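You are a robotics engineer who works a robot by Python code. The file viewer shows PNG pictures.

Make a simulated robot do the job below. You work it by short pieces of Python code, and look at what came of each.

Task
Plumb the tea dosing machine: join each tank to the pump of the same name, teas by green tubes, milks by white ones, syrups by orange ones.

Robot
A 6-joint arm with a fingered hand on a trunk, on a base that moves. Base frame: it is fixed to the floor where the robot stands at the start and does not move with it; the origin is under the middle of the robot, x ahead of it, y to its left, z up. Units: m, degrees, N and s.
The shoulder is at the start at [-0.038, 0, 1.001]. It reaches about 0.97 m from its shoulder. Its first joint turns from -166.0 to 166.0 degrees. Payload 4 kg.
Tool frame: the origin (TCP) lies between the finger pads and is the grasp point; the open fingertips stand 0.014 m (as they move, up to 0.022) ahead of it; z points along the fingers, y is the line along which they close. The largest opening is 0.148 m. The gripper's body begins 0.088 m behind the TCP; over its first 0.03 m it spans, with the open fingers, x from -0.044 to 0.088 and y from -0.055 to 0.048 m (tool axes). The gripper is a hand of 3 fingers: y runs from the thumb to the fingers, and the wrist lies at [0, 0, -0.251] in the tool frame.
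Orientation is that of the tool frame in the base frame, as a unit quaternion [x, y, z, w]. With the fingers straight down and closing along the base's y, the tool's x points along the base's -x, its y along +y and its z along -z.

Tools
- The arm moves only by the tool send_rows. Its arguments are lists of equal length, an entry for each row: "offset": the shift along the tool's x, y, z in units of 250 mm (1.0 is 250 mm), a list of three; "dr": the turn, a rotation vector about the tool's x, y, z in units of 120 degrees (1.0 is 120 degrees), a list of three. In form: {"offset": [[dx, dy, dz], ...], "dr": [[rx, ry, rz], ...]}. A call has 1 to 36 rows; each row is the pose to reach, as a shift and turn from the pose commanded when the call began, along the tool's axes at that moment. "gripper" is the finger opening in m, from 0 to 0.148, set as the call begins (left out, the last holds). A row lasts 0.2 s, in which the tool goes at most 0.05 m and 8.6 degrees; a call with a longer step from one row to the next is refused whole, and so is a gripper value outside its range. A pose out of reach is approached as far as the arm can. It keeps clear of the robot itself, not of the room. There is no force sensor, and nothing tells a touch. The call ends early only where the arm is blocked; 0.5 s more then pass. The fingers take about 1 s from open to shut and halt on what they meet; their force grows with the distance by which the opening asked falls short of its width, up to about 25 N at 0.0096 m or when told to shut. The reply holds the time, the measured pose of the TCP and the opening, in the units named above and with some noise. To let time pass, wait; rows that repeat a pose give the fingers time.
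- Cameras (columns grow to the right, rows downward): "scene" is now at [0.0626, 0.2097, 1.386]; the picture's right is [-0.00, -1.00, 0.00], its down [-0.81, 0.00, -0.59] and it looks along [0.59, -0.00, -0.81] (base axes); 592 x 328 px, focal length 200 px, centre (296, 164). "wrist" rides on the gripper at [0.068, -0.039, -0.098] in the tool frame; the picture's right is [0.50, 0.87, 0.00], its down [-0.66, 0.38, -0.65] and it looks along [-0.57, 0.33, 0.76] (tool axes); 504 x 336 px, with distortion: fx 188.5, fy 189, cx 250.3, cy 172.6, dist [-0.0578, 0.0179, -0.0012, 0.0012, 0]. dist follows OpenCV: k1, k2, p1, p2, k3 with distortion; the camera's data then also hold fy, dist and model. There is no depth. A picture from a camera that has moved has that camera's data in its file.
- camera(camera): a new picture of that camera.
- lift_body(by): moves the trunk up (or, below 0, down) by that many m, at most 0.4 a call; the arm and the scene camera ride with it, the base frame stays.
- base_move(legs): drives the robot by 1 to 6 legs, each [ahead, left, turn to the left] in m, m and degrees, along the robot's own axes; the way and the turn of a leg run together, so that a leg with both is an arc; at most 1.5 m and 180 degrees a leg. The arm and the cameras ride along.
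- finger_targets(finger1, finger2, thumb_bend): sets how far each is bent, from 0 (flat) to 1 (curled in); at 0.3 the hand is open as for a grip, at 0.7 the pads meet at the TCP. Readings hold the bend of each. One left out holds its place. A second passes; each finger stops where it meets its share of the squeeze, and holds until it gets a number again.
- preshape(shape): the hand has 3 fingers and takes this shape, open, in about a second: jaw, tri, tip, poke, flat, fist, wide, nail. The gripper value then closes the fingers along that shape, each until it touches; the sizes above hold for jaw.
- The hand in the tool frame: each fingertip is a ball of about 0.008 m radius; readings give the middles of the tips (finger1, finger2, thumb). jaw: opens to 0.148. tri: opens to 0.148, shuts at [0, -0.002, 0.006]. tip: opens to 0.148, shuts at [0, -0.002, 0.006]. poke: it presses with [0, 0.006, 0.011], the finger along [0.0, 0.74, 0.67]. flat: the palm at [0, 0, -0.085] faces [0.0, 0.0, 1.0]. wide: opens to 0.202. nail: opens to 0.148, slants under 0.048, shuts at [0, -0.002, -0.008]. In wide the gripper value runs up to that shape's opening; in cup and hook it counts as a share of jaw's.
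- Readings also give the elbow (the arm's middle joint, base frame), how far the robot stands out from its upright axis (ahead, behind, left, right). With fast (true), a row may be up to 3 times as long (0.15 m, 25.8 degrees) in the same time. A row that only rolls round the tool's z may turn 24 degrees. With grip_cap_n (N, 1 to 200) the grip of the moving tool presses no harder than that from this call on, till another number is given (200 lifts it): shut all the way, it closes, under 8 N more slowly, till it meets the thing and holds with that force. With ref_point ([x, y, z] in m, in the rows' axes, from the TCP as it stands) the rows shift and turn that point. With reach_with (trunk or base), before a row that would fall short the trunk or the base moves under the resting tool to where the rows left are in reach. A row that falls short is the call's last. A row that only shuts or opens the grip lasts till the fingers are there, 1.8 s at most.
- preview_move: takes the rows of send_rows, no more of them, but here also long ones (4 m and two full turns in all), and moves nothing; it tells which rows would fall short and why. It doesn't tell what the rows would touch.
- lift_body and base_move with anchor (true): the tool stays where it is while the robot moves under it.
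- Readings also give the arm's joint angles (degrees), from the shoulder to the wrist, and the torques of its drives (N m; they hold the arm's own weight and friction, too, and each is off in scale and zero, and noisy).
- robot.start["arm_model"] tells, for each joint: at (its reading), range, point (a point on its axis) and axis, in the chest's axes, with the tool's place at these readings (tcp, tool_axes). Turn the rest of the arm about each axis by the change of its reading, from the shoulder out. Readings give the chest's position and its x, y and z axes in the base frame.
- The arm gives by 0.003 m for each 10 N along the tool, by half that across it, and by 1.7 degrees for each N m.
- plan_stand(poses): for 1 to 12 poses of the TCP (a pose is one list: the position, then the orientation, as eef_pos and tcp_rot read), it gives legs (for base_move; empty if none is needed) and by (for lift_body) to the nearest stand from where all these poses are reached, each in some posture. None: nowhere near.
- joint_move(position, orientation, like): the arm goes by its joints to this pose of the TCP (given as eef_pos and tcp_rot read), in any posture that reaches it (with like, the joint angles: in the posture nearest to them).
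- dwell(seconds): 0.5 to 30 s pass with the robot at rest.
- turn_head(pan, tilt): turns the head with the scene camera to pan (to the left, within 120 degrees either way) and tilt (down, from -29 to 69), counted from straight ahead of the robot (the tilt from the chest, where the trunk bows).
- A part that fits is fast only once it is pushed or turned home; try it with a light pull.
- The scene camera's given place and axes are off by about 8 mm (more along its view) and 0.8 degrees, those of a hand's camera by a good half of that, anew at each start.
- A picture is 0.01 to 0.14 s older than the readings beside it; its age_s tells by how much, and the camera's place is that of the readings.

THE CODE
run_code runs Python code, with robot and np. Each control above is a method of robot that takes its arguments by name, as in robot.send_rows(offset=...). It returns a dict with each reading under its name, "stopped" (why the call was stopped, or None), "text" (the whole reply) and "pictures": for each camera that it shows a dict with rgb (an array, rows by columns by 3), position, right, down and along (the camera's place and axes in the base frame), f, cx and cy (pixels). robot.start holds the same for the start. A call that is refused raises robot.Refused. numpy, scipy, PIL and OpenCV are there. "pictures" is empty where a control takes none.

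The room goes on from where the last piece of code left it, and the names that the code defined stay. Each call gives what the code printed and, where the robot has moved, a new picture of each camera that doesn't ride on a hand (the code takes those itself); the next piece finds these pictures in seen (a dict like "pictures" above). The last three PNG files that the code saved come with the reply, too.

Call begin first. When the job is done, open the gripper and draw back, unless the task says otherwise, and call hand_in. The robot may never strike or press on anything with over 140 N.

Request:
begin()

```text
The code runs in /workdir/runs/start0.
time_s: 0.0
eef_pos: [0.3572, -0.1912, 1.1065]
tcp_rot: [0.0, 1.0, -0.001, 0.0]
width: 0.1481
shape: jaw
bend: [0.3, 0.3, 0.3]
fingertips: [[0.0706, 0.0415, 0.0052], [-0.0707, 0.0407, 0.0062], [0.0002, -0.0824, 0.0059]]
joint angles: [31.3, -1.5, 0.0, 89.3, 5.9, 82.6, -121.5]
joint torques: [-0.2, -12.06, -0.41, -9.18, -0.02, 0.04, -0.02]
elbow: [0.0595, -0.0139, 1.3657]
trunk travel left (down, up): [-0.15, 0.167]
robot x, y, heading: [0.0028, -0.004, -0.4]
stands out: [0.44, 0.316, 0.335, 0.284]
chest position: [-0.067, 0.0006, 1.0068]
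chest axes: [[0.9806, 0.0, -0.196], [0.0, 1.0, 0.0], [0.196, 0.0, 0.9806]]
head pan, tilt: [-0.2, 53.8]
at 0 s; pictures: scene
```

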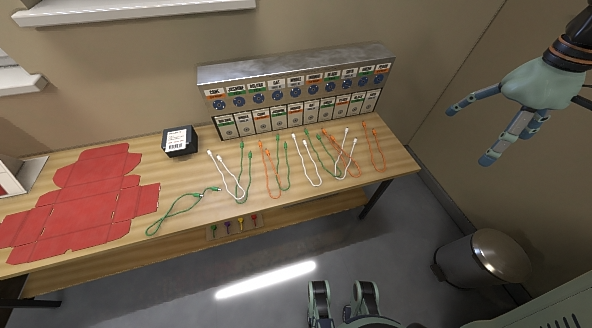

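```python
import numpy as np, cv2, json
from PIL import Image
s=robot.start
for k,v in s.items():
    if k!='pictures': print(k, v)
p=s['pictures']['scene']
print({k:v for k,v in p.items() if k!='rgb'})
im=Image.fromarray(p['rgb']).crop((130,20,440,260)).resize((1240,960),Image.LANCZOS); im.save('a.png')
```

```text
stopped None
text time_s: 0.0
eef_pos: [0.3572, -0.1912, 1.1065]
tcp_rot: [0.0, 1.0, -0.001, 0.0]
width: 0.1481
shape: jaw
bend: [0.3, 0.3, 0.3]
fingertips: [[0.0706, 0.0415, 0.0052], [-0.0707, 0.0407, 0.0062], [0.0002, -0.0824, 0.0059]]
joint angles: [31.3, -1.5, 0.0, 89.3, 5.9, 82.6, -121.5]
joint torques: [-0.2, -12.06, -0.41, -9.18, -0.02, 0.04, -0.02]
elbow: [0.0595, -0.0139, 1.3657]
trunk travel left (down, up): [-0.15, 0.167]
robot x, y, heading: [0.0028, -0.004, -0.4]
stands out: [0.44, 0.316, 0.335, 0.284]
chest position: [-0.067, 0.0006, 1.0068]
chest axes: [[0.9806, 0.0, -0.196], [0.0, 1.0, 0.0], [0.196, 0.0, 0.9806]]
head pan, tilt: [-0.2, 53.8]
time_s 0.0
eef_pos [0.3572, -0.1912, 1.1065]
tcp_rot [0.0, 1.0, -0.001, 0.0]
width 0.1481
shape jaw
bend [0.3, 0.3, 0.3]
fingertips [[0.0706, 0.0415, 0.0052], [-0.0707, 0.0407, 0.0062], [0.0002, -0.0824, 0.0059]]
joint angles [31.3, -1.5, 0.0, 89.3, 5.9, 82.6, -121.5]
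joint torques [-0.2, -12.06, -0.41, -9.18, -0.02, 0.04, -0.02]
elbow [0.0595, -0.0139, 1.3657]
trunk travel left (down, up) [-0.15, 0.167]
robot x, y, heading [0.0028, -0.004, -0.4]
stands out [0.44, 0.316, 0.335, 0.284]
chest position [-0.067, 0.0006, 1.0068]
chest axes [[0.9806, 0.0, -0.196], [0.0, 1.0, 0.0], [0.196, 0.0, 0.9806]]
head pan, tilt [-0.2, 53.8]
arm_model {'at': [31.26, -1.54, 0.0, 89.3, 5.89, 82.57, -121.53], 'range': [[-164.0, 164.0], [-84.0, 118.0], [0.0, 0.0], [2.0, 147.0], [-164.0, 164.0], [-115.0, 115.0], [-172.0, 172.0]], 'point': [[0.03, 0.0, -0.1675], [0.03, 0.0, 0.0], [0.0274, 0.0016, 0.1123], [0.0539, -0.0145, 0.3753], [0.1471, -0.0711, 0.4176], [0.3478, -0.1929, 0.4268], [0.3616, -0.1929, 0.3581]], 'axis': [[0.0, 0.0, -1.0], [0.5189, 0.8549, 0.0], [0.0, 0.0, 0.0], [0.5189, 0.8549, 0.0], [0.8542, -0.5185, 0.0391], [0.5127, 0.8524, 0.1026], [0.1963, 0.0, -0.9805]], 'slides': [False, False, False, False, False, False, False], 'tcp': [0.3971, -0.1929, 0.181], 'tool_axes': [[-0.9805, 0.0, -0.1963], [0.0, 1.0, 0.0], [0.1963, 0.0, -0.9805]]}
{'position': array([0.0626, 0.2097, 1.386 ]), 'right': array([-0.0028, -1.    ,  0.    ]), 'down': array([-0.8065,  0.0022, -0.5912]), 'along': array([ 0.5912, -0.0016, -0.8065]), 'f': 200.0, 'cx': 296.0, 'cy': 164.0, 'age_s': 0.119}
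at 0 s; pictures: a.png
```

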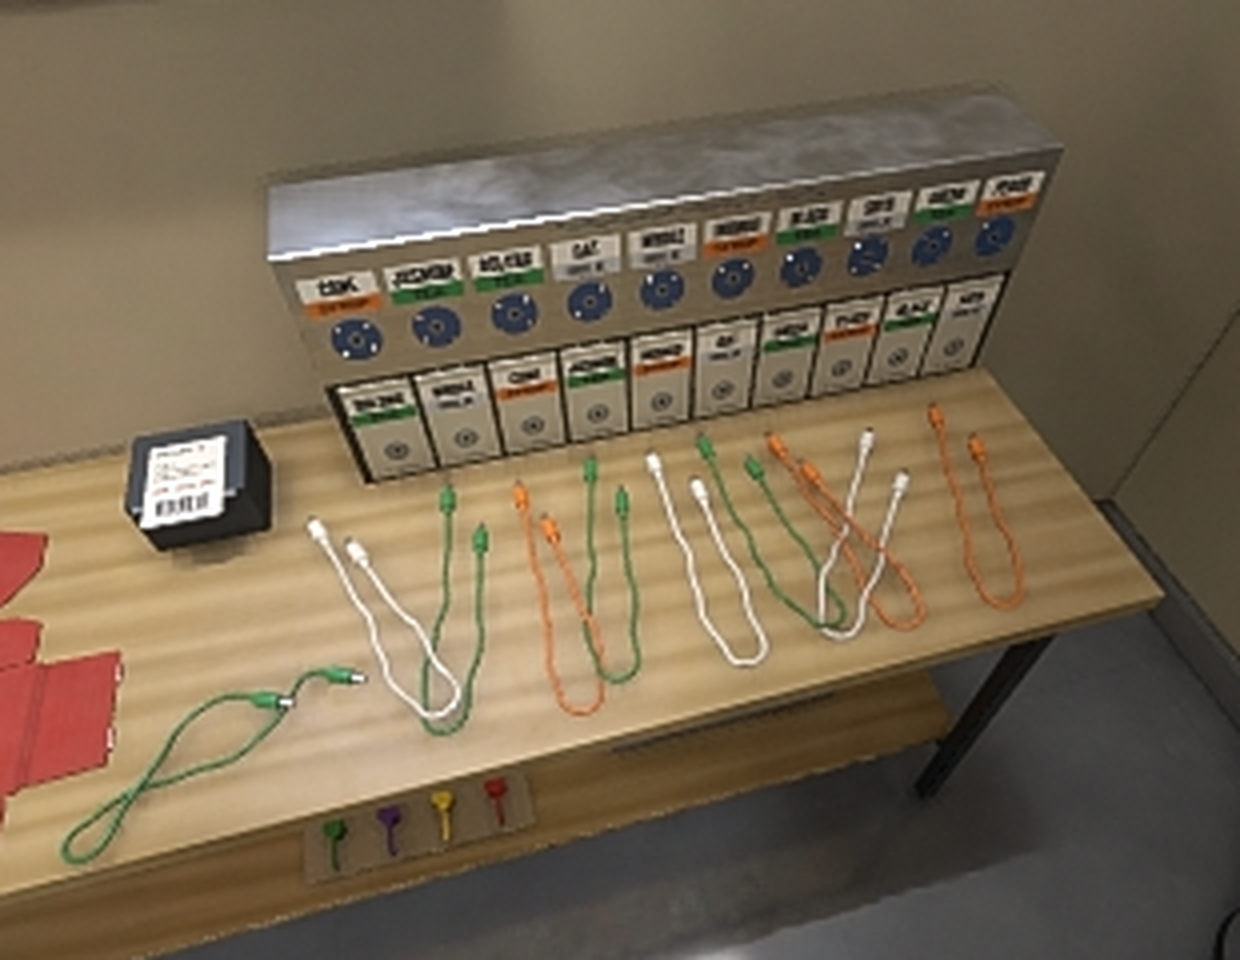

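```python
import time
from scipy.spatial.transform import Rotation as Rot
def show(p,name='a.png',box=None,z=2):
    im=Image.fromarray(p['rgb'] if isinstance(p,dict) else p)
    if box: im=im.crop(box)
    im=im.resize((int(im.width*z),int(im.height*z)),Image.LANCZOS); im.save(name)
r=robot.camera(camera='wrist')
print(r.keys())
pw=r['pictures']['wrist']
print({k:v for k,v in pw.items() if k!='rgb'})
show(pw)
def ray(p,u,v):
    if 'dist' in p and p['dist'] is not None:
        K=np.array([[p['f'],0,p['cx']],[0,p.get('fy',p['f']),p['cy']],[0,0,1.]])
        x,y=cv2.undistortPointsIter(np.array([[[u,v]]],float),K,np.array(p['dist'],float),None,None,(3,50,1e-9))[0,0]
    else:
        x=(u-p['cx'])/p['f']; y=(v-p['cy'])/p['f']
    d=x*np.array(p['right'])+y*np.array(p['down'])+np.array(p['along'])
    return np.array(p['position'],float), d/np.linalg.norm(d)
def onz(p,u,v,z):
    o,d=ray(p,u,v); return o+d*(z-o[2])/d[2]
p=s['pictures']['scene']
for z in (0.7,0.75,0.8):
    print(z,[onz(p,u,v,z).round(3) for u,v in [(420,169),(0,272),(222,141),(375,112)]])
```

```text
dict_keys(['stopped', 'text', 'taken', 'pictures'])
{'position': array([ 0.2898, -0.2319,  1.2041]), 'right': array([-0.5014,  0.8652, -0.    ]), 'down': array([0.6542, 0.3792, 0.6544]), 'along': array([ 0.5662,  0.3282, -0.7561]), 'f': 188.5, 'cx': 250.3, 'cy': 172.6, 'fy': 189.0, 'dist': array([-0.0578,  0.0179, -0.0012,  0.0012,  0.    ]), 'model': 'radial', 'age_s': 0.097}
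0.7 [array([ 0.538, -0.309,  0.7  ]), array([0.16 , 1.111, 0.7  ]), array([0.699, 0.552, 0.7  ]), array([ 0.903, -0.208,  0.7  ])]
0.75 [array([ 0.503, -0.272,  0.75 ]), array([0.153, 1.046, 0.75 ]), array([0.653, 0.527, 0.75 ]), array([ 0.842, -0.177,  0.75 ])]
0.8 [array([ 0.469, -0.234,  0.8  ]), array([0.146, 0.98 , 0.8  ]), array([0.606, 0.502, 0.8  ]), array([ 0.781, -0.147,  0.8  ])]
at 0 s; pictures: a.png
```

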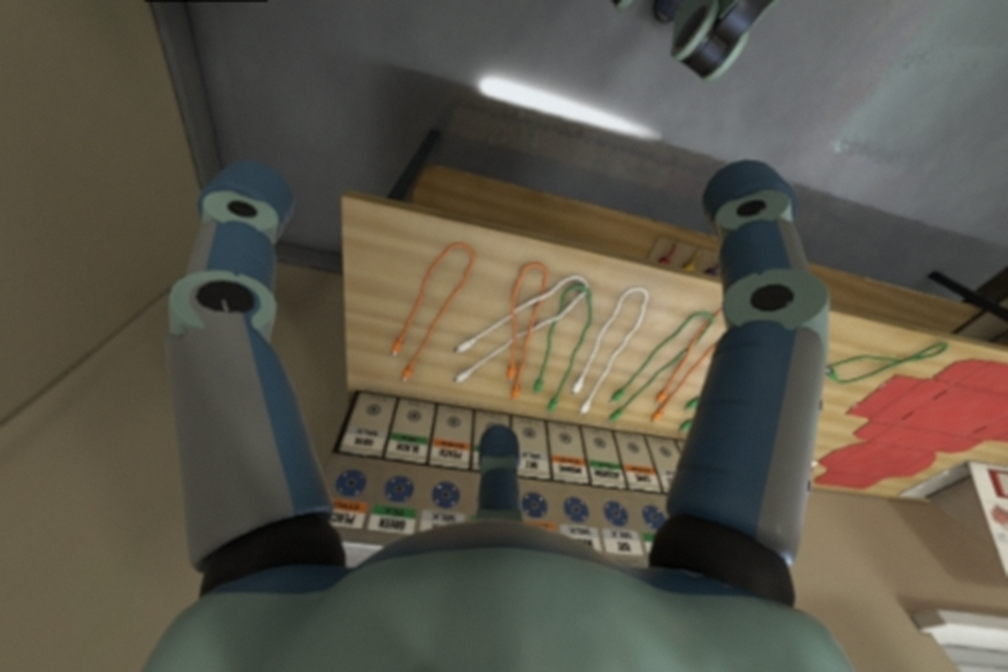

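```python
def tri(rays):
    A=np.zeros((3,3));b=np.zeros(3)
    for o,d in rays:
        M=np.eye(3)-np.outer(d,d);A+=M;b+=M@o
    x=np.linalg.solve(A,b)
    return x,[float(np.linalg.norm(np.cross(x-o,d))) for o,d in rays]
ps=s['pictures']['scene']
def S(u,v): return ray(ps,u/4+130-0.375,v/4+20-0.375)
def W(u,v): return ray(pw,u/2-.25,v/2-.25)
for n,a,b in [('corner',(1163,595),(343,196)),('or1',(936,415),(407,372)),('or2',(977,448),(396,347)),('wh',(866,440),(462,377)),('pump10',(994,237),(351,483)),('pump9',(932,246),(398,488)),('pump8',(867,257),(446,494)),('tank10',(953,347),(374,409)),('pump4',(590,302),(616,514)),('tank5',(661,401),(600,443)),('w2',(654,462),(586,406))]:
    x,e=tri([S(*a),W(*b)]);print(n,x.round(3),np.round(e,4))
```

```text
corner [ 0.56  -0.333  0.673] [0.0005 0.0005]
or1 [ 0.821 -0.133  0.694] [0.0011 0.0011]
or2 [ 0.769 -0.173  0.692] [0.0019 0.0019]
wh [ 0.775 -0.037  0.697] [0.0002 0.0002]
pump10 [ 0.899 -0.161  0.892] [0.0026 0.0026]
pump9 [ 0.881 -0.087  0.89 ] [0.0008 0.0008]
pump8 [ 0.856 -0.011  0.892] [0.0003 0.0003]
tank10 [ 0.906 -0.161  0.735] [0.0005 0.0005]
pump4 [0.766 0.284 0.896] [0.0014 0.0014]
tank5 [0.703 0.212 0.813] [0.0075 0.0075]
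w2 [0.725 0.221 0.704] [0.0051 0.0051]
at 0 s; pictures: none, as the robot has not moved
```

```python
r=robot.base_move(legs=[[0,0,16.9]])
print(r['text'])
```

```text
time_s: 1.5
eef_pos: [0.3984, -0.0786, 1.1057]
tcp_rot: [-0.149, 0.989, 0.0, 0.0]
width: 0.1481
shape: jaw
bend: [0.3, 0.3, 0.3]
fingertips: [[0.0706, 0.0415, 0.0052], [-0.0707, 0.0407, 0.0062], [0.0002, -0.0824, 0.0059]]
joint angles: [31.2, -1.5, 0.0, 89.3, 5.9, 82.6, -121.5]
joint torques: [-0.27, -11.96, -0.18, -8.94, 0.06, -0.01, 0.02]
elbow: [0.0596, 0.0033, 1.3664]
trunk travel left (down, up): [-0.15, 0.167]
robot x, y, heading: [-0.0014, 0.0002, 17.4]
stands out: [0.44, 0.316, 0.335, 0.284]
chest position: [-0.064, -0.0204, 1.0062]
chest axes: [[0.9368, 0.2898, -0.196], [-0.2956, 0.9553, 0.0], [0.1873, 0.058, 0.9806]]
head pan, tilt: [-0.2, 53.8]
at 2 s; pictures: scene
```

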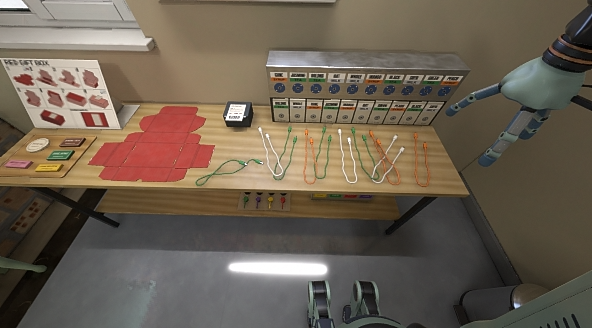

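```python
lib = r'''
import numpy as np, cv2, json, time, pickle
from PIL import Image, ImageDraw
from scipy.spatial.transform import Rotation as Rot, Slerp
class St: pass
try: G
except NameError:
    G=St(); G.psi=np.radians(15.3); G.last=None; G.cp=None; G.cR=None; G.shots=[]
def RM(): return Rot.from_euler('z',G.psi).as_matrix()
def m2b(p): return RM()@np.array(p,float)
def b2m(p): return RM().T@np.array(p,float)
def upd(r):
    if 'eef_pos' in r: G.last=r
    return r
def meas(r=None):
    r=r or G.last
    return b2m(r['eef_pos']), RM().T@Rot.from_quat(r['tcp_rot']).as_matrix()
def sync(r=None):
    if r is not None: upd(r)
    G.cp,G.cR=meas()
R0=np.array([[-1.,0,0],[0,1,0],[0,0,-1]])
def ori(yaw=0,tilt=0,roll=0):
    # tilt>0: fingers point forward (+X); roll about the tool z; yaw about world z
    return Rot.from_euler('z',yaw,degrees=True).as_matrix()@Rot.from_euler('y',-tilt,degrees=True).as_matrix()@R0@Rot.from_euler('z',roll,degrees=True).as_matrix()
def mkrows(wps,step=0.04,astep=7.5):
    rows=[];p0,Rr=G.cp,G.cR
    for w in wps:
        p=np.array(w[0],float) if w[0] is not None else p0
        R=w[1] if len(w)>1 and w[1] is not None else Rr
        st=w[2] if len(w)>2 else step
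        rv=Rot.from_matrix(Rr.T@R).as_rotvec()
        n=int(max(1,np.ceil(np.linalg.norm(p-p0)/st-1e-6),np.ceil(np.degrees(np.linalg.norm(rv))/astep-1e-6)))
        for i in range(1,n+1):
            rows.append((p0+(p-p0)*i/n, Rr@Rot.from_rotvec(rv*i/n).as_matrix()))
        p0,Rr=p,R
    return rows
def rel(rows):
    off=[(G.cR.T@(p-G.cp)/0.25).tolist() for p,R in rows]
    dr=[(Rot.from_matrix(G.cR.T@R).as_rotvec(degrees=True)/120).tolist() for p,R in rows]
    return off,dr
def path(wps,step=0.04,astep=7.5,quiet=True,**kw):
    rows=mkrows(wps,step,astep)
    while rows:
        ch=rows[:30];rows=rows[30:]
        k=len(ch)
        for i in range(len(ch)):
            if Rot.from_matrix(G.cR.T@ch[i][1]).magnitude()>np.radians(115): k=i;break
        rows=ch[k:]+rows;ch=ch[:k]
        off,dr=rel(ch)
        r=upd(robot.send_rows(offset=off,dr=dr,**kw))
        kw.pop('gripper',None)
        G.cp,G.cR=ch[-1]
        p,R=meas()
        e=np.linalg.norm(p-G.cp);ea=np.degrees(Rot.from_matrix(R.T@G.cR).magnitude())
        if r['stopped'] or e>0.012 or ea>5:
            print('STOP',r['stopped'],'err',((p-G.cp)*1000).round(1),round(ea,1)); 
            if r['stopped']: sync()
            raise RuntimeError('move stopped: '+r['text'])
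    if not quiet: rep()
    return r
def go(p=None,R=None,**kw): return path([(p,R)],**kw)
def grip(w,n=1,**kw):
    return upd(robot.send_rows(offset=[[0,0,0]]*n,dr=[[0,0,0]]*n,gripper=w,**kw))
def prev(wps):
    rows=[(np.array(w[0],float),w[1]) for w in wps]
    off,dr=rel(rows); return robot.preview_move(offset=off,dr=dr)['text']
def rep():
    p,R=meas();r=G.last
    print('t',r['time_s'],'p',p.round(4),'err',((p-G.cp)*1000).round(1),'aerr',Rot.from_matrix(R@G.cR.T).as_rotvec(degrees=True).round(1),'w',r['width'],'q',r['joint angles'])
def cam(name='wrist'):
    r=robot.camera(camera=name);p=dict(r['pictures'][name])
    for k in ('position','right','down','along'): p[k]=b2m(p[k])
    p['name']=name;p['tcp']=meas();p['cmd']=(G.cp.copy(),G.cR.copy());p['tips']=G.last['fingertips'];p['base']=G.last['robot x, y, heading']
    G.shots.append(p);p['id']=len(G.shots)-1
    return p
'''
open('lib.py','w').write(lib); exec(lib)
sync(r); rep()
print(r.keys())
P=[]
for i in range(5):
    r=robot.dwell(seconds=0.5);print(r['eef_pos'],r['tcp_rot'],r['robot x, y, heading'],r['joint torques'])
sync(r)
print(prev([((0.55,-0.15,1.0),ori(0,20)),((0.62,-0.15,0.85),ori(0,25)),((0.78,-0.4,0.735),ori(0,25)),((0.78,0.28,0.735),ori(0,25)),((0.78,0.28,0.89),ori(0,25))]))
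```

```text
t 1.5 p [ 0.3635 -0.1809  1.1057] err [0. 0. 0.] aerr [0. 0. 0.] w 0.1481 q [31.2, -1.5, 0.0, 89.3, 5.9, 82.6, -121.5]
dict_keys(['stopped', 'text', 'time_s', 'eef_pos', 'tcp_rot', 'width', 'shape', 'bend', 'fingertips', 'joint angles', 'joint torques', 'elbow', 'trunk travel left (down, up)', 'robot x, y, heading', 'stands out', 'chest position', 'chest axes', 'head pan, tilt', 'pictures'])
[0.3985, -0.0786, 1.1057] [-0.149, 0.989, 0.0, 0.0] [-0.0014, 0.0002, 17.4] [-0.31, -12.02, -0.4, -9.22, 0.02, -0.02, 0.06]
[0.3985, -0.0785, 1.1057] [-0.149, 0.989, 0.0, 0.0] [-0.0014, 0.0002, 17.4] [-0.11, -11.83, -0.38, -9.4, -0.02, -0.02, 0.04]
[0.3985, -0.0785, 1.1056] [-0.149, 0.989, 0.0, 0.0] [-0.0014, 0.0002, 17.4] [-0.43, -12.41, -0.52, -9.0, -0.04, -0.04, 0.04]
[0.3985, -0.0785, 1.1056] [-0.149, 0.989, 0.0, 0.0] [-0.0014, 0.0002, 17.4] [-0.18, -12.19, -0.46, -9.28, -0.03, 0.05, 0.04]
[0.3985, -0.0785, 1.1057] [-0.149, 0.989, 0.0, 0.0] [-0.0014, 0.0002, 17.4] [-0.12, -11.89, -0.53, -8.84, -0.05, -0.06, 0.02]
would fall short: row 3, 4, 5 (row 3: the arm is stretched; short by 0.114 m and 0.0 degrees; no clear posture reaches the last pose from here; it does with the base 0.1 m ahead and 0.0 to the left and the trunk moved by 0.15; with reach_with the robot looks for a place from which the rows are in reach)
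fingertips at the last pose, as now bent (base frame): [[0.608, 0.499, 0.855], [0.732, 0.533, 0.915], [0.702, 0.398, 0.885]]
at 4 s; pictures: scene
```

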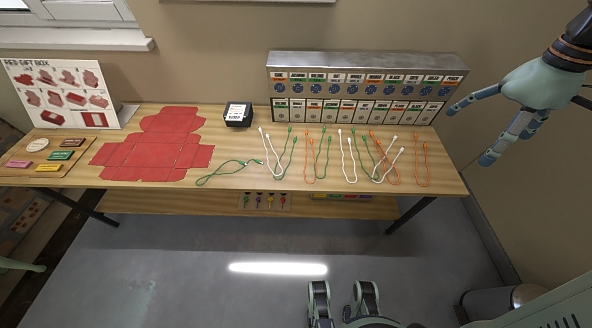

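```python
r=upd(robot.turn_head(pan=-20,tilt=69)); show(r['pictures']['scene'],'a.png')
print(r['text'])
def pose(p,R): return list(m2b(p))+list(Rot.from_matrix(RM()@R).as_quat())
for Y in (-0.4,0.28):
  print(robot.plan_stand(poses=[pose((0.79,Y,0.735),ori(0,25)),pose((0.79,Y,0.89),ori(0,25)),pose((0.6,Y,0.69),ori(0,25))])['text'])
print(robot.plan_stand(poses=[pose((0.79,Y,z),ori(0,25)) for Y in (-0.4,0.28) for z in (0.735,0.89)])['text'])
```

```text
Traceback (most recent call last):
  File "code6", line 2, in <module>
    r=upd(robot.turn_head(pan=-20,tilt=69)); show(r['pictures']['scene'],'a.png')
                                                  ~~~~~~~~~~~~~^^^^^^^^^
KeyError: 'scene'
at 5 s; pictures: scene
```

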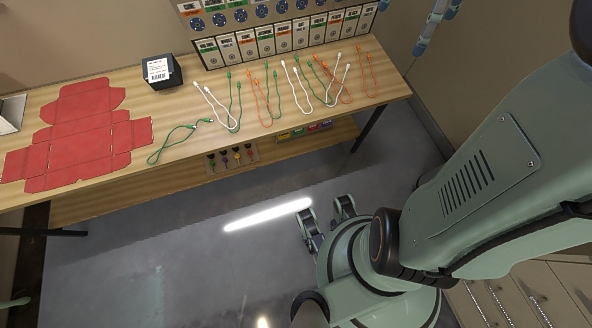

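```python
def pose(p,R): return [float(x) for x in list(m2b(p))+list(Rot.from_matrix(RM()@R).as_quat())]
for Y in (-0.4,0.28):
  print(robot.plan_stand(poses=[pose((0.79,Y,0.735),ori(0,25)),pose((0.79,Y,0.89),ori(0,25)),pose((0.6,Y,0.69),ori(0,25))])['text'])
print(robot.plan_stand(poses=[pose((0.79,Y,z),ori(0,25)) for Y in (-0.4,0.28) for z in (0.735,0.89)])['text'])
```

```text
legs: [[0.225, -0.15, 0.0]]
by: 0.0
legs: [[0.225, 0.0, 0.0]]
by: 0.0
legs: [[0.3, -0.075, 0.0]]
by: 0.0
at 5 s; pictures: scene
```

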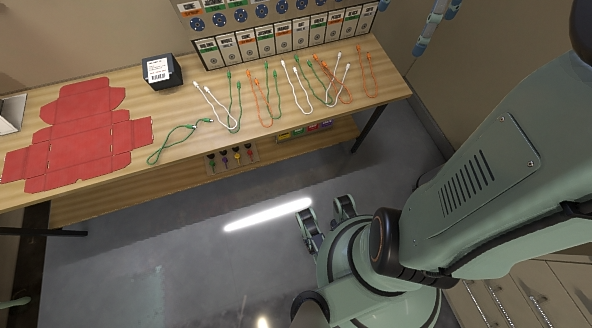

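```python
r=upd(robot.base_move(legs=[[0.17,-0.05,-1.5]])); print(r['text'])
r=upd(robot.turn_head(pan=-15,tilt=45)); sync(r); rep()
print(prev([((0.55,-0.15,1.0),ori(0,20)),((0.62,-0.15,0.85),ori(0,25)),((0.79,-0.41,0.735),ori(0,25)),((0.79,-0.41,0.89),ori(0,25)),((0.79,0.28,0.735),ori(0,25)),((0.79,0.28,0.89),ori(0,25))]))
```

```text
time_s: 7.1
eef_pos: [0.573, -0.0893, 1.1049]
tcp_rot: [-0.137, 0.991, 0.0, 0.001]
width: 0.1481
shape: jaw
bend: [0.3, 0.3, 0.3]
fingertips: [[0.0706, 0.0415, 0.0052], [-0.0707, 0.0407, 0.0062], [0.0002, -0.0824, 0.0059]]
joint angles: [31.3, -1.5, 0.0, 89.3, 5.9, 82.6, -121.5]
joint torques: [-0.43, -11.78, -0.75, -9.84, -0.06, 0.06, 0.07]
elbow: [0.2358, 0.0023, 1.3619]
trunk travel left (down, up): [-0.15, 0.167]
robot x, y, heading: [0.1743, -0.0014, 15.8]
stands out: [0.441, 0.316, 0.345, 0.284]
chest position: [0.112, -0.0186, 1.0065]
chest axes: [[0.944, 0.2651, -0.1963], [-0.2704, 0.9628, 0.0001], [0.189, 0.053, 0.9805]]
head pan, tilt: [-19.9, 68.8]
t 8.4 p [ 0.5293 -0.2375  1.1051] err [0. 0. 0.] aerr [0. 0. 0.] w 0.1481 q [31.3, -1.5, 0.0, 89.3, 5.9, 82.6, -121.5]
every row is in reach
fingertips at the last pose, as now bent (base frame): [[0.617, 0.502, 0.855], [0.741, 0.536, 0.915], [0.712, 0.4, 0.885]]
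at 8 s; pictures: scene
```

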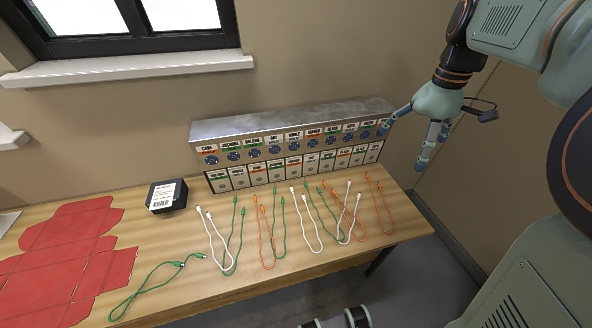

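```python
def showr(p,name='a.png',z=2,box=None):
    a=p['rgb']
    im=Image.fromarray(a)
    if box: im=im.crop(box)
    im=im.resize((int(im.width*z),int(im.height*z)),Image.LANCZOS).rotate(180); im.save(name)
go((0.60,-0.33,0.95),ori(0,30,30))
go((0.68,-0.33,0.84),ori(0,30,30));rep()
a1=cam(); showr(a1,'a.png',2.5)
go((0.68,-0.06,0.84));rep()
a2=cam(); showr(a2,'b.png',2.5)
go((0.68,0.2,0.84));rep()
a3=cam(); showr(a3,'c.png',2.5)
```

```text
t 11.2 p [ 0.6791 -0.3301  0.8415] err [-0.9 -0.1  1.5] aerr [ 0.1  0.2 -0. ] w 0.1481 q [35.4, 25.5, 0.0, 102.4, 55.2, 27.5, -139.6]
t 13.0 p [ 0.6774 -0.0601  0.8412] err [-2.6 -0.1  1.2] aerr [ 0.3 -0.   0. ] w 0.1481 q [2.3, 14.1, 0.0, 120.4, 18.9, 4.3, -80.1]
t 15.0 p [0.6804 0.2    0.8397] err [ 0.4 -0.  -0.3] aerr [ 0.   0.1 -0.2] w 0.1481 q [-31.3, 23.3, 0.0, 106.1, -56.9, 24.5, 19.5]
at 15 s; pictures: scene, a.png, b.png, c.png
```

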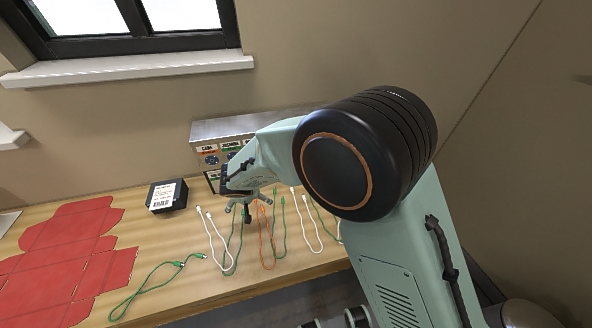

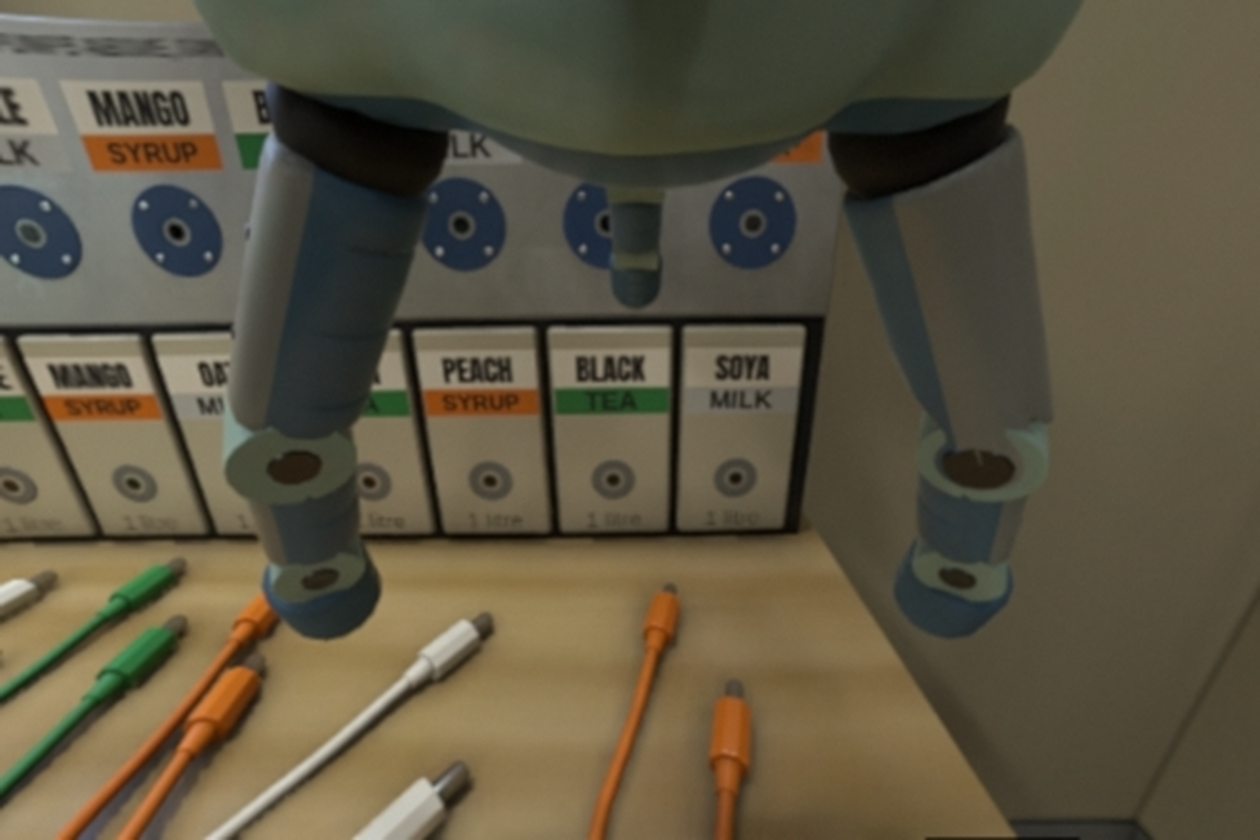

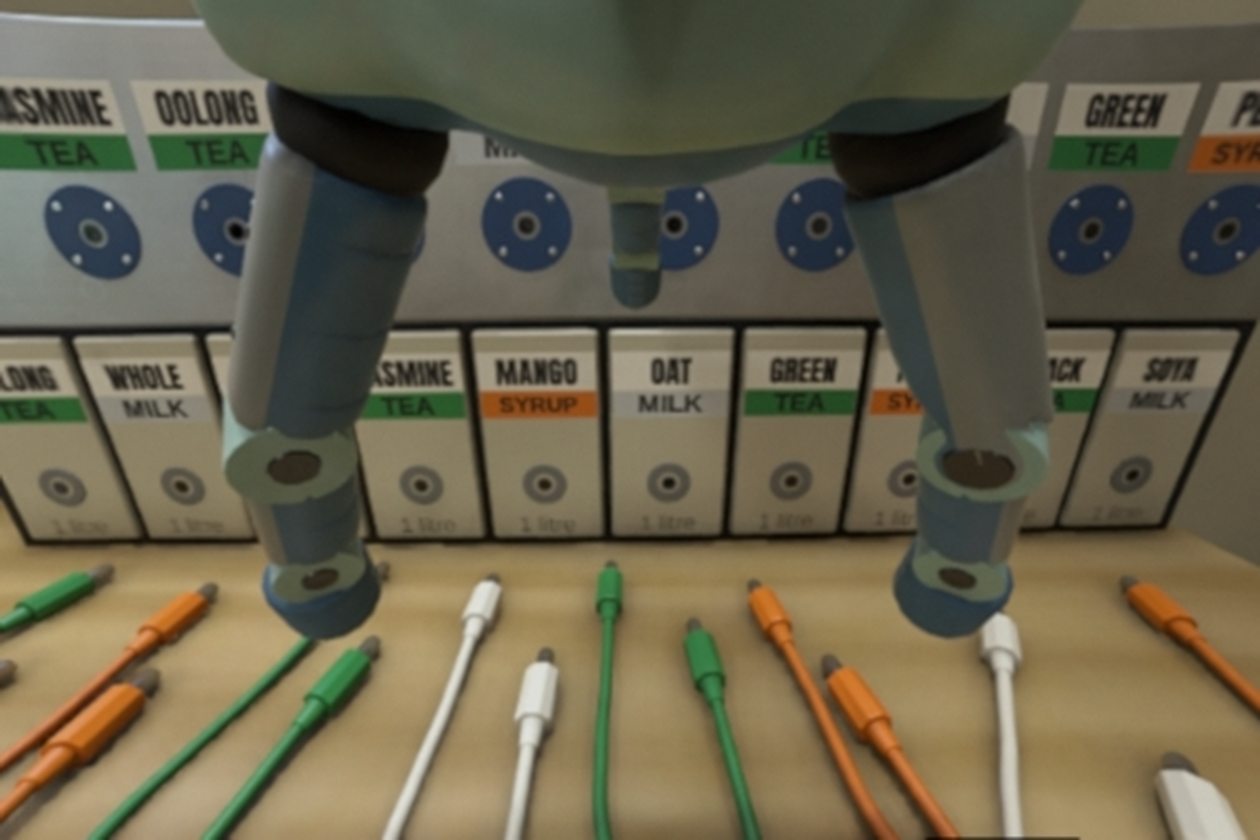

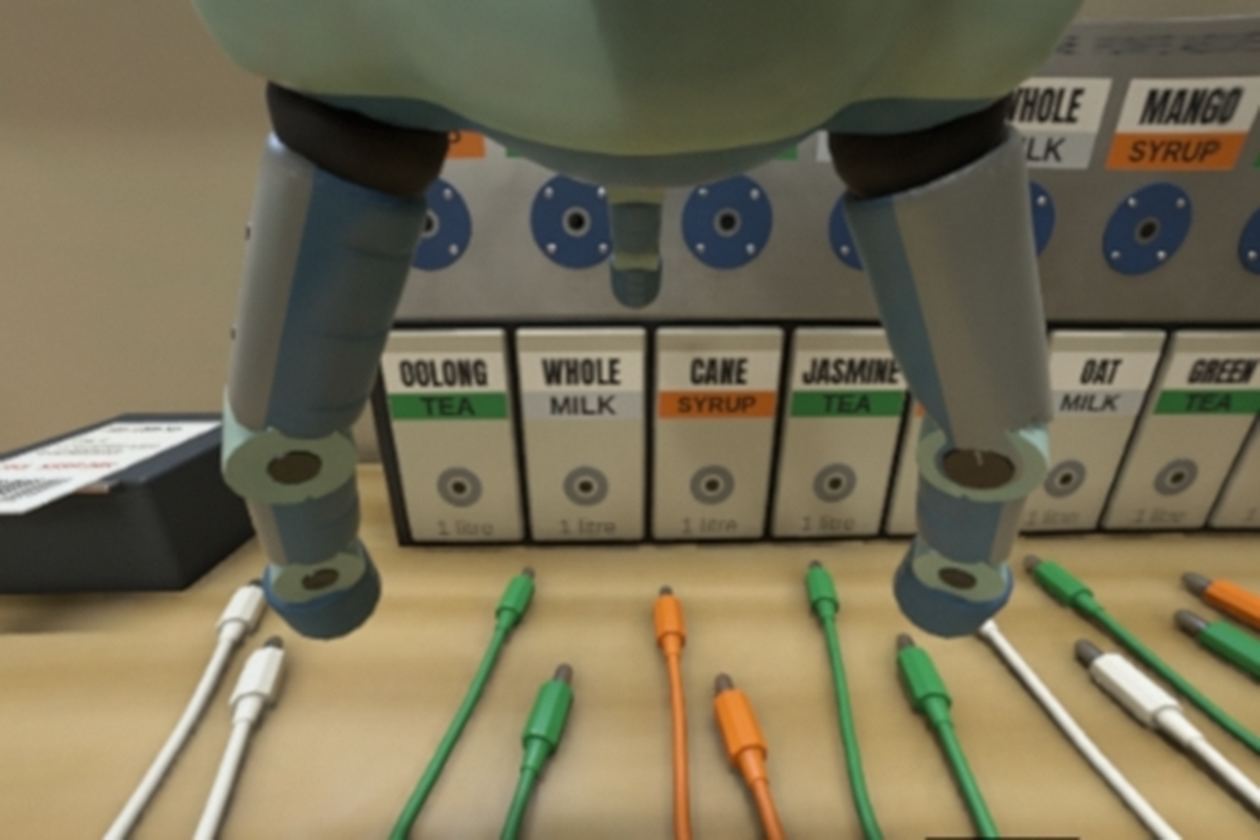

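```python
go((0.69,0.2,0.97),ori(0,25,30));rep()
b1=cam(); showr(b1,'a.png',2.5)
go((0.70,-0.06,0.99),ori(0,15,30));rep()
b2=cam(); showr(b2,'b.png',2.5)
go((0.69,-0.3,0.97),ori(0,25,30));rep()
b3=cam(); showr(b3,'c.png',2.5)
```

```text
t 16.2 p [0.6895 0.1993 0.9715] err [-0.5 -0.7  1.5] aerr [ 0.1  0.2 -0.1] w 0.1481 q [-31.0, 14.9, 0.0, 92.8, -26.4, 43.5, -13.7]
t 18.0 p [ 0.6997 -0.0607  0.9913] err [-0.3 -0.7  1.3] aerr [ 0.3 -0.2  0.1] w 0.1481 q [2.3, 9.8, 0.0, 92.5, 1.7, 51.3, -62.8]
t 19.9 p [ 0.6879 -0.3001  0.9701] err [-2.1 -0.1  0.1] aerr [-0.1  0.2 -0. ] w 0.1481 q [32.6, 15.3, 0.0, 92.5, 27.0, 43.7, -107.1]
at 20 s; pictures: scene, a.png, b.png, c.png
```

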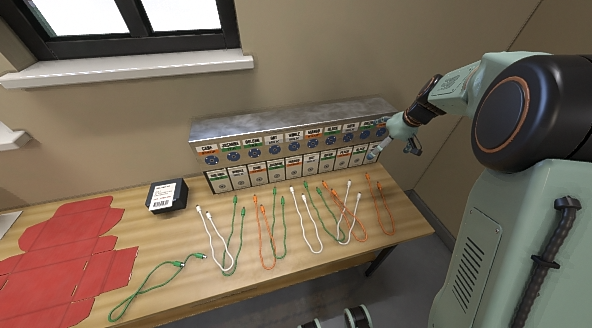

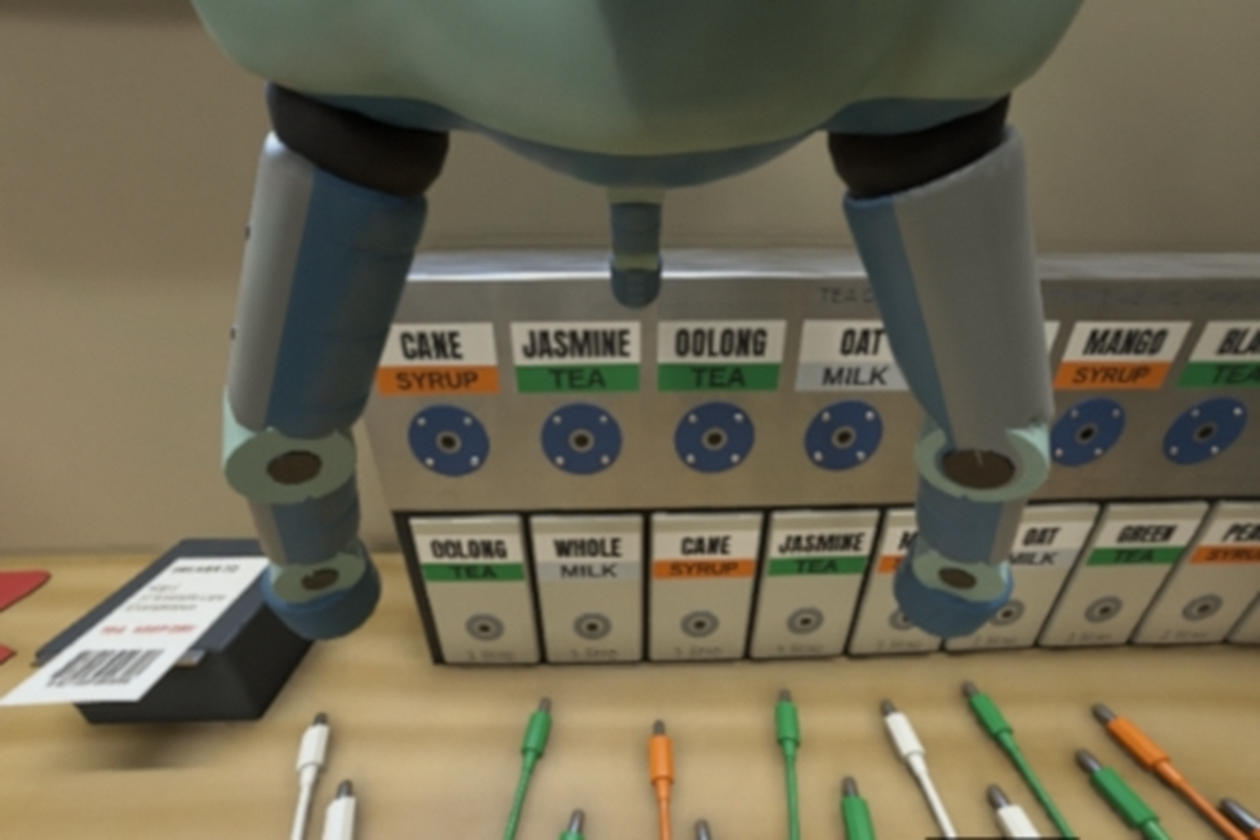

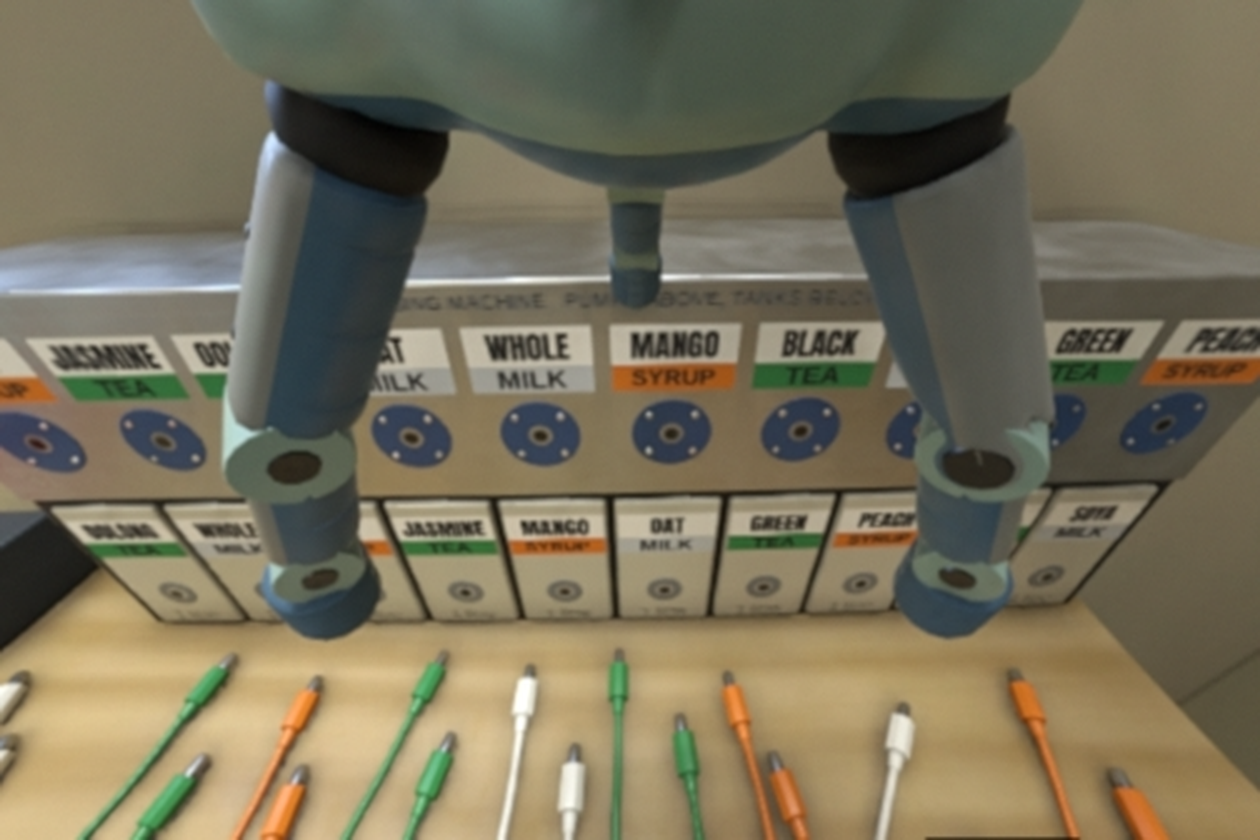

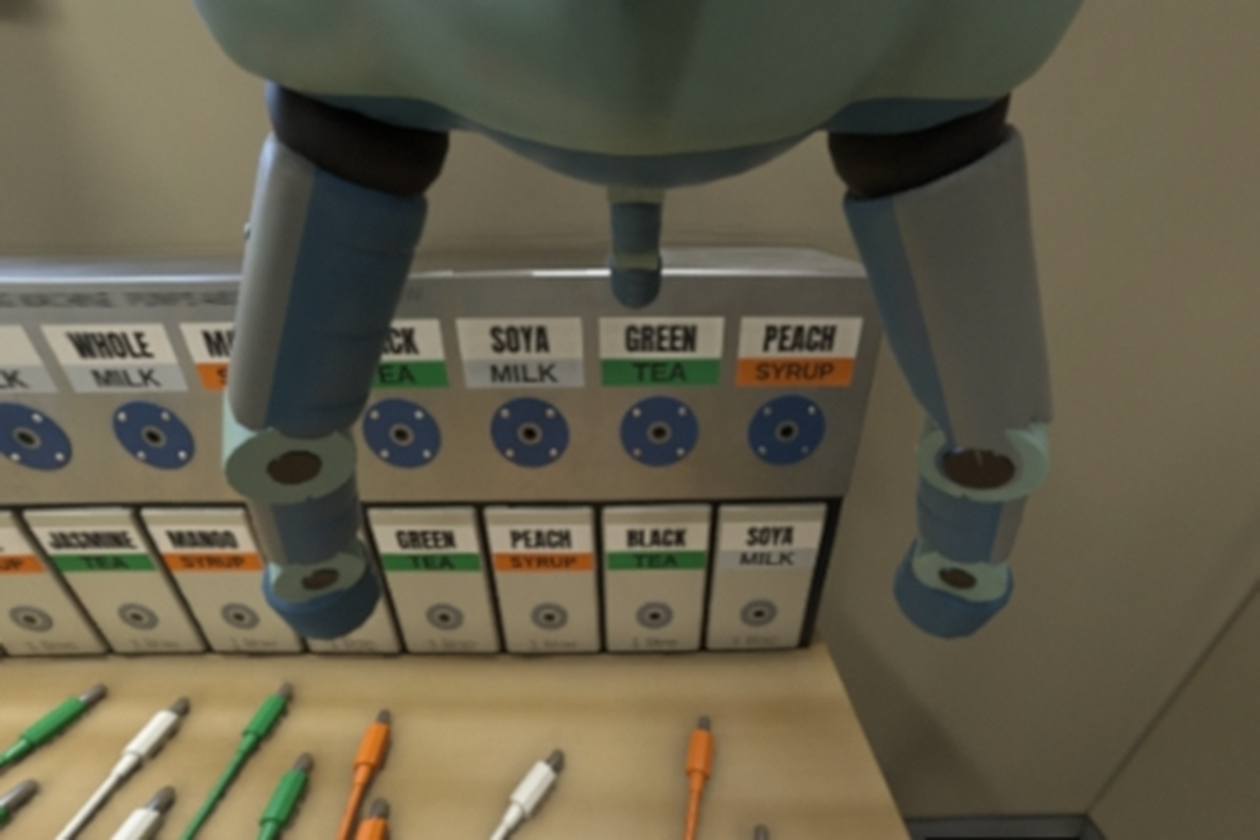

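```python
def still(t=0.5):
    upd(robot.dwell(seconds=t))
cal=[]
views=[((0.71,-0.33,0.93),(0,25,30)),((0.70,-0.33,0.80),(0,25,30)),((0.70,-0.33,0.84),(-15,25,0)),((0.70,-0.25,0.90),(-20,10,45)),
((0.70,-0.2,0.80),(0,15,60)),((0.71,-0.2,0.95),(10,35,0)),((0.70,-0.1,0.93),(0,10,-10)),((0.70,-0.05,0.79),(0,15,0)),((0.70,0.0,0.88),(0,5,70)),
((0.70,0.1,0.95),(20,25,30)),((0.70,0.12,0.80),(15,20,60)),((0.70,0.22,0.80),(0,20,0)),((0.71,0.24,0.93),(0,25,30)),((0.60,0.15,0.9),(10,20,10))]
for p,o in views:
    go(p,ori(*o)); e0=(meas()[0]-G.cp)*1000; still(); print(e0.round(1),end=' '); rep(); cal.append(cam())
```

```text
[-2.   0.3 -0.5] t 21.2 p [ 0.7076 -0.3296  0.9291] err [-2.4  0.4 -0.9] aerr [-0.2  0.2 -0. ] w 0.1481 q [33.6, 22.4, 0.0, 88.1, 28.9, 41.8, -110.3]
[-1.1 -0.7 -1.2] t 22.9 p [ 0.699  -0.3307  0.7992] err [-1.  -0.7 -0.8] aerr [-0.2  0.2 -0. ] w 0.1481 q [32.7, 32.2, 0.0, 95.4, 43.1, 27.3, -126.8]
[-0.3  0.2  1.1] t 24.4 p [ 0.7003 -0.3296  0.8406] err [0.3 0.4 0.6] aerr [-0.   0.1 -0.1] w 0.1481 q [30.4, 26.8, 0.0, 96.9, 28.1, 24.5, -126.8]
[-0.   0.6  0.8] t 26.6 p [ 0.7    -0.2499  0.9006] err [-0.   0.1  0.6] aerr [-0.2 -0.  -0. ] w 0.1481 q [21.4, 23.6, 0.0, 86.2, 5.2, 49.7, -48.4]
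[-0.2 -1.3  1.2] t 28.2 p [ 0.6998 -0.2015  0.8016] err [-0.2 -1.5  1.6] aerr [-0.   0.2 -0.1] w 0.1481 q [18.1, 27.7, 0.0, 98.5, 15.8, 29.9, -59.6]
[-0.1  0.3  1.6] t 31.1 p [ 0.7097 -0.1998  0.9516] err [-0.3  0.2  1.6] aerr [0.2 0.3 0.1] w 0.1481 q [24.6, 11.2, 0.0, 105.5, 47.9, 31.4, -159.6]
[-1.8 -0.1  0.6] t 32.8 p [ 0.6984 -0.1007  0.9309] err [-1.6 -0.7  0.9] aerr [-0.1  0.1 -0.3] w 0.1481 q [6.8, 16.3, 0.0, 91.9, 3.1, 50.8, -107.6]
[-0.9  0.1  0.9] t 34.4 p [ 0.6994 -0.0502  0.7911] err [-0.6 -0.2  1.1] aerr [ 0.1  0.3 -0.1] w 0.1481 q [0.9, 25.7, 0.0, 103.9, 0.9, 24.4, -91.1]
[-1.7 -1.2  0.1] t 37.3 p [ 0.6983 -0.0012  0.8802] err [-1.7 -1.2  0.2] aerr [-0.3  0.3 -0. ] w 0.1481 q [-5.0, 22.6, 0.0, 89.8, -2.0, 51.7, -13.6]
[ 0.  -0.3  0.2] t 40.0 p [0.7    0.0996 0.9502] err [-0.  -0.4  0.2] aerr [-0.   0.3 -0.1] w 0.1481 q [-14.1, 10.4, 0.0, 101.8, 0.2, 32.2, -66.5]
[-1.   1.5  2.4] t 41.9 p [0.699  0.1213 0.8025] err [-1.   1.3  2.5] aerr [ 0.1  0.2 -0. ] w 0.1481 q [-16.9, 25.9, 0.0, 103.3, -10.6, 20.5, -19.2]
[-1.4  0.8  0.9] t 44.2 p [0.6988 0.2203 0.8011] err [-1.2  0.3  1.1] aerr [0.2 0.2 0. ] w 0.1481 q [-29.4, 32.1, 0.0, 92.9, -29.7, 30.6, -37.6]
[0.4 1.5 0.4] t 46.2 p [0.7106 0.2417 0.9303] err [0.6 1.7 0.3] aerr [-0.2  0.3  0.1] w 0.1481 q [-33.2, 23.1, 0.0, 86.6, -28.6, 42.8, -10.0]
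[ 0.  -1.2  0.2] t 47.9 p [0.6003 0.1491 0.9003] err [ 0.3 -0.9  0.3] aerr [ 0.3  0.  -0.1] w 0.1481 q [-27.1, 7.1, 0.0, 116.3, -22.2, 28.8, -45.7]
at 48 s; pictures: scene
```

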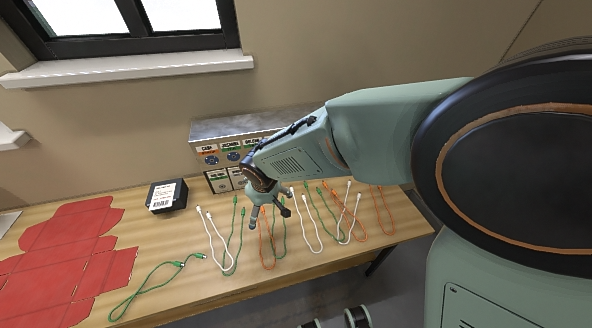

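```python
lib2=r'''
def cmat(p):
    return np.array(p['position'],float), np.array([p['right'],p['down'],p['along']],float).T
def campose(p):
    o,C=cmat(p)
    U,_,Vt=np.linalg.svd(C);C=U@Vt
    x=getattr(G,'cal',{}).get(p['name'],np.zeros(6))
    return o+C@x[:3], C@Rot.from_rotvec(x[3:6]).as_matrix()
def projc(p,Pc):
    x=Pc[...,0]/Pc[...,2];y=Pc[...,1]/Pc[...,2]
    if p.get('dist') is not None:
        k1,k2,p1,p2,k3=p['dist'];r2=x*x+y*y;f=1+k1*r2+k2*r2*r2+k3*r2**3
        x,y=x*f+2*p1*x*y+p2*(r2+2*x*x), y*f+p1*(r2+2*y*y)+2*p2*x*y
    return np.stack([p['f']*x+p['cx']+G.pc, p.get('fy',p['f'])*y+p['cy']+G.pc],-1)
def proj(p,P):
    o,C=campose(p); return projc(p,(np.asarray(P,float)-o)@C)
def ray(p,u,v):
    u=u-G.pc;v=v-G.pc
    if p.get('dist') is not None:
        K=np.array([[p['f'],0,p['cx']],[0,p.get('fy',p['f']),p['cy']],[0,0,1.]])
        x,y=cv2.undistortPointsIter(np.array([[[u,v]]],float),K,np.array(p['dist'],float),None,None,(3,50,1e-9))[0,0]
    else:
        x=(u-p['cx'])/p['f']; y=(v-p['cy'])/p['f']
    o,C=campose(p);d=C@np.array([x,y,1.]);return o,d/np.linalg.norm(d)
def rect(p,c,ex,ey,w,h,res,interp=cv2.INTER_CUBIC):
    # picture of a plane: centre c, right ex, down ey
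    nx,ny=int(round(w/res))|1,int(round(h/res))|1
    a=(np.arange(nx)-nx//2)*res;b=(np.arange(ny)-ny//2)*res
    P=np.array(c,float)+a[None,:,None]*np.array(ex,float)+b[:,None,None]*np.array(ey,float)
    o,C=campose(p);Pc=(P-o)@C
    uv=projc(p,Pc).astype(np.float32); uv[Pc[...,2]<0.01]=-100
    return cv2.remap(p['rgb'],uv[...,0],uv[...,1],interp)
def rface(p,c,w,h,res): return rect(p,c,(0,-1,0),(0,0,-1),w,h,res)
def rtab(p,c,w,h,res): return rect(p,c,(0,-1,0),(-1,0,0),w,h,res)
def save(a,name='a.png'): Image.fromarray(a).save(name)
'''
G.pc=0.0
exec(lib2); open('lib2.py','w').write(lib2)
def U(p,u,v,z=2.5): return ray(p,(504*z-1-u+0.5)/z-.5,(336*z-1-v+0.5)/z-.5)
for n,L in [('P10',[(a1,753,223),(a2,1226,231),(b3,787,431),(b2,1163,424)]),('P2',[(a2,92,232),(a3,577,221),(b1,581,440),(b2,163,441)]),('T10',[(a1,735,478),(a2,1131,475),(b3,759,612),(b2,1046,576)]),('T1',[(a2,62,487),(a3,459,487),(b1,484,627),(b2,177,593)])]:
    x,e=tri([U(*l) for l in L]);print(n,x.round(4),np.round(e,4))
save(np.vstack([rface(c,(0.82,-0.04,0.82),0.9,0.3,0.00075) for c in (cal[0],cal[7],cal[12])]))
```

```text
P10 [ 0.8271 -0.394   0.8967] [0.0003 0.001  0.0009 0.0012]
P2 [0.8184 0.2277 0.8958] [0.0012 0.0013 0.0021 0.003 ]
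T10 [ 0.8272 -0.3949  0.7456] [0.0008 0.0004 0.0014 0.0017]
T1 [0.8176 0.3055 0.7433] [0.0011 0.0022 0.0016 0.0035]
at 48 s; pictures: a.png
```

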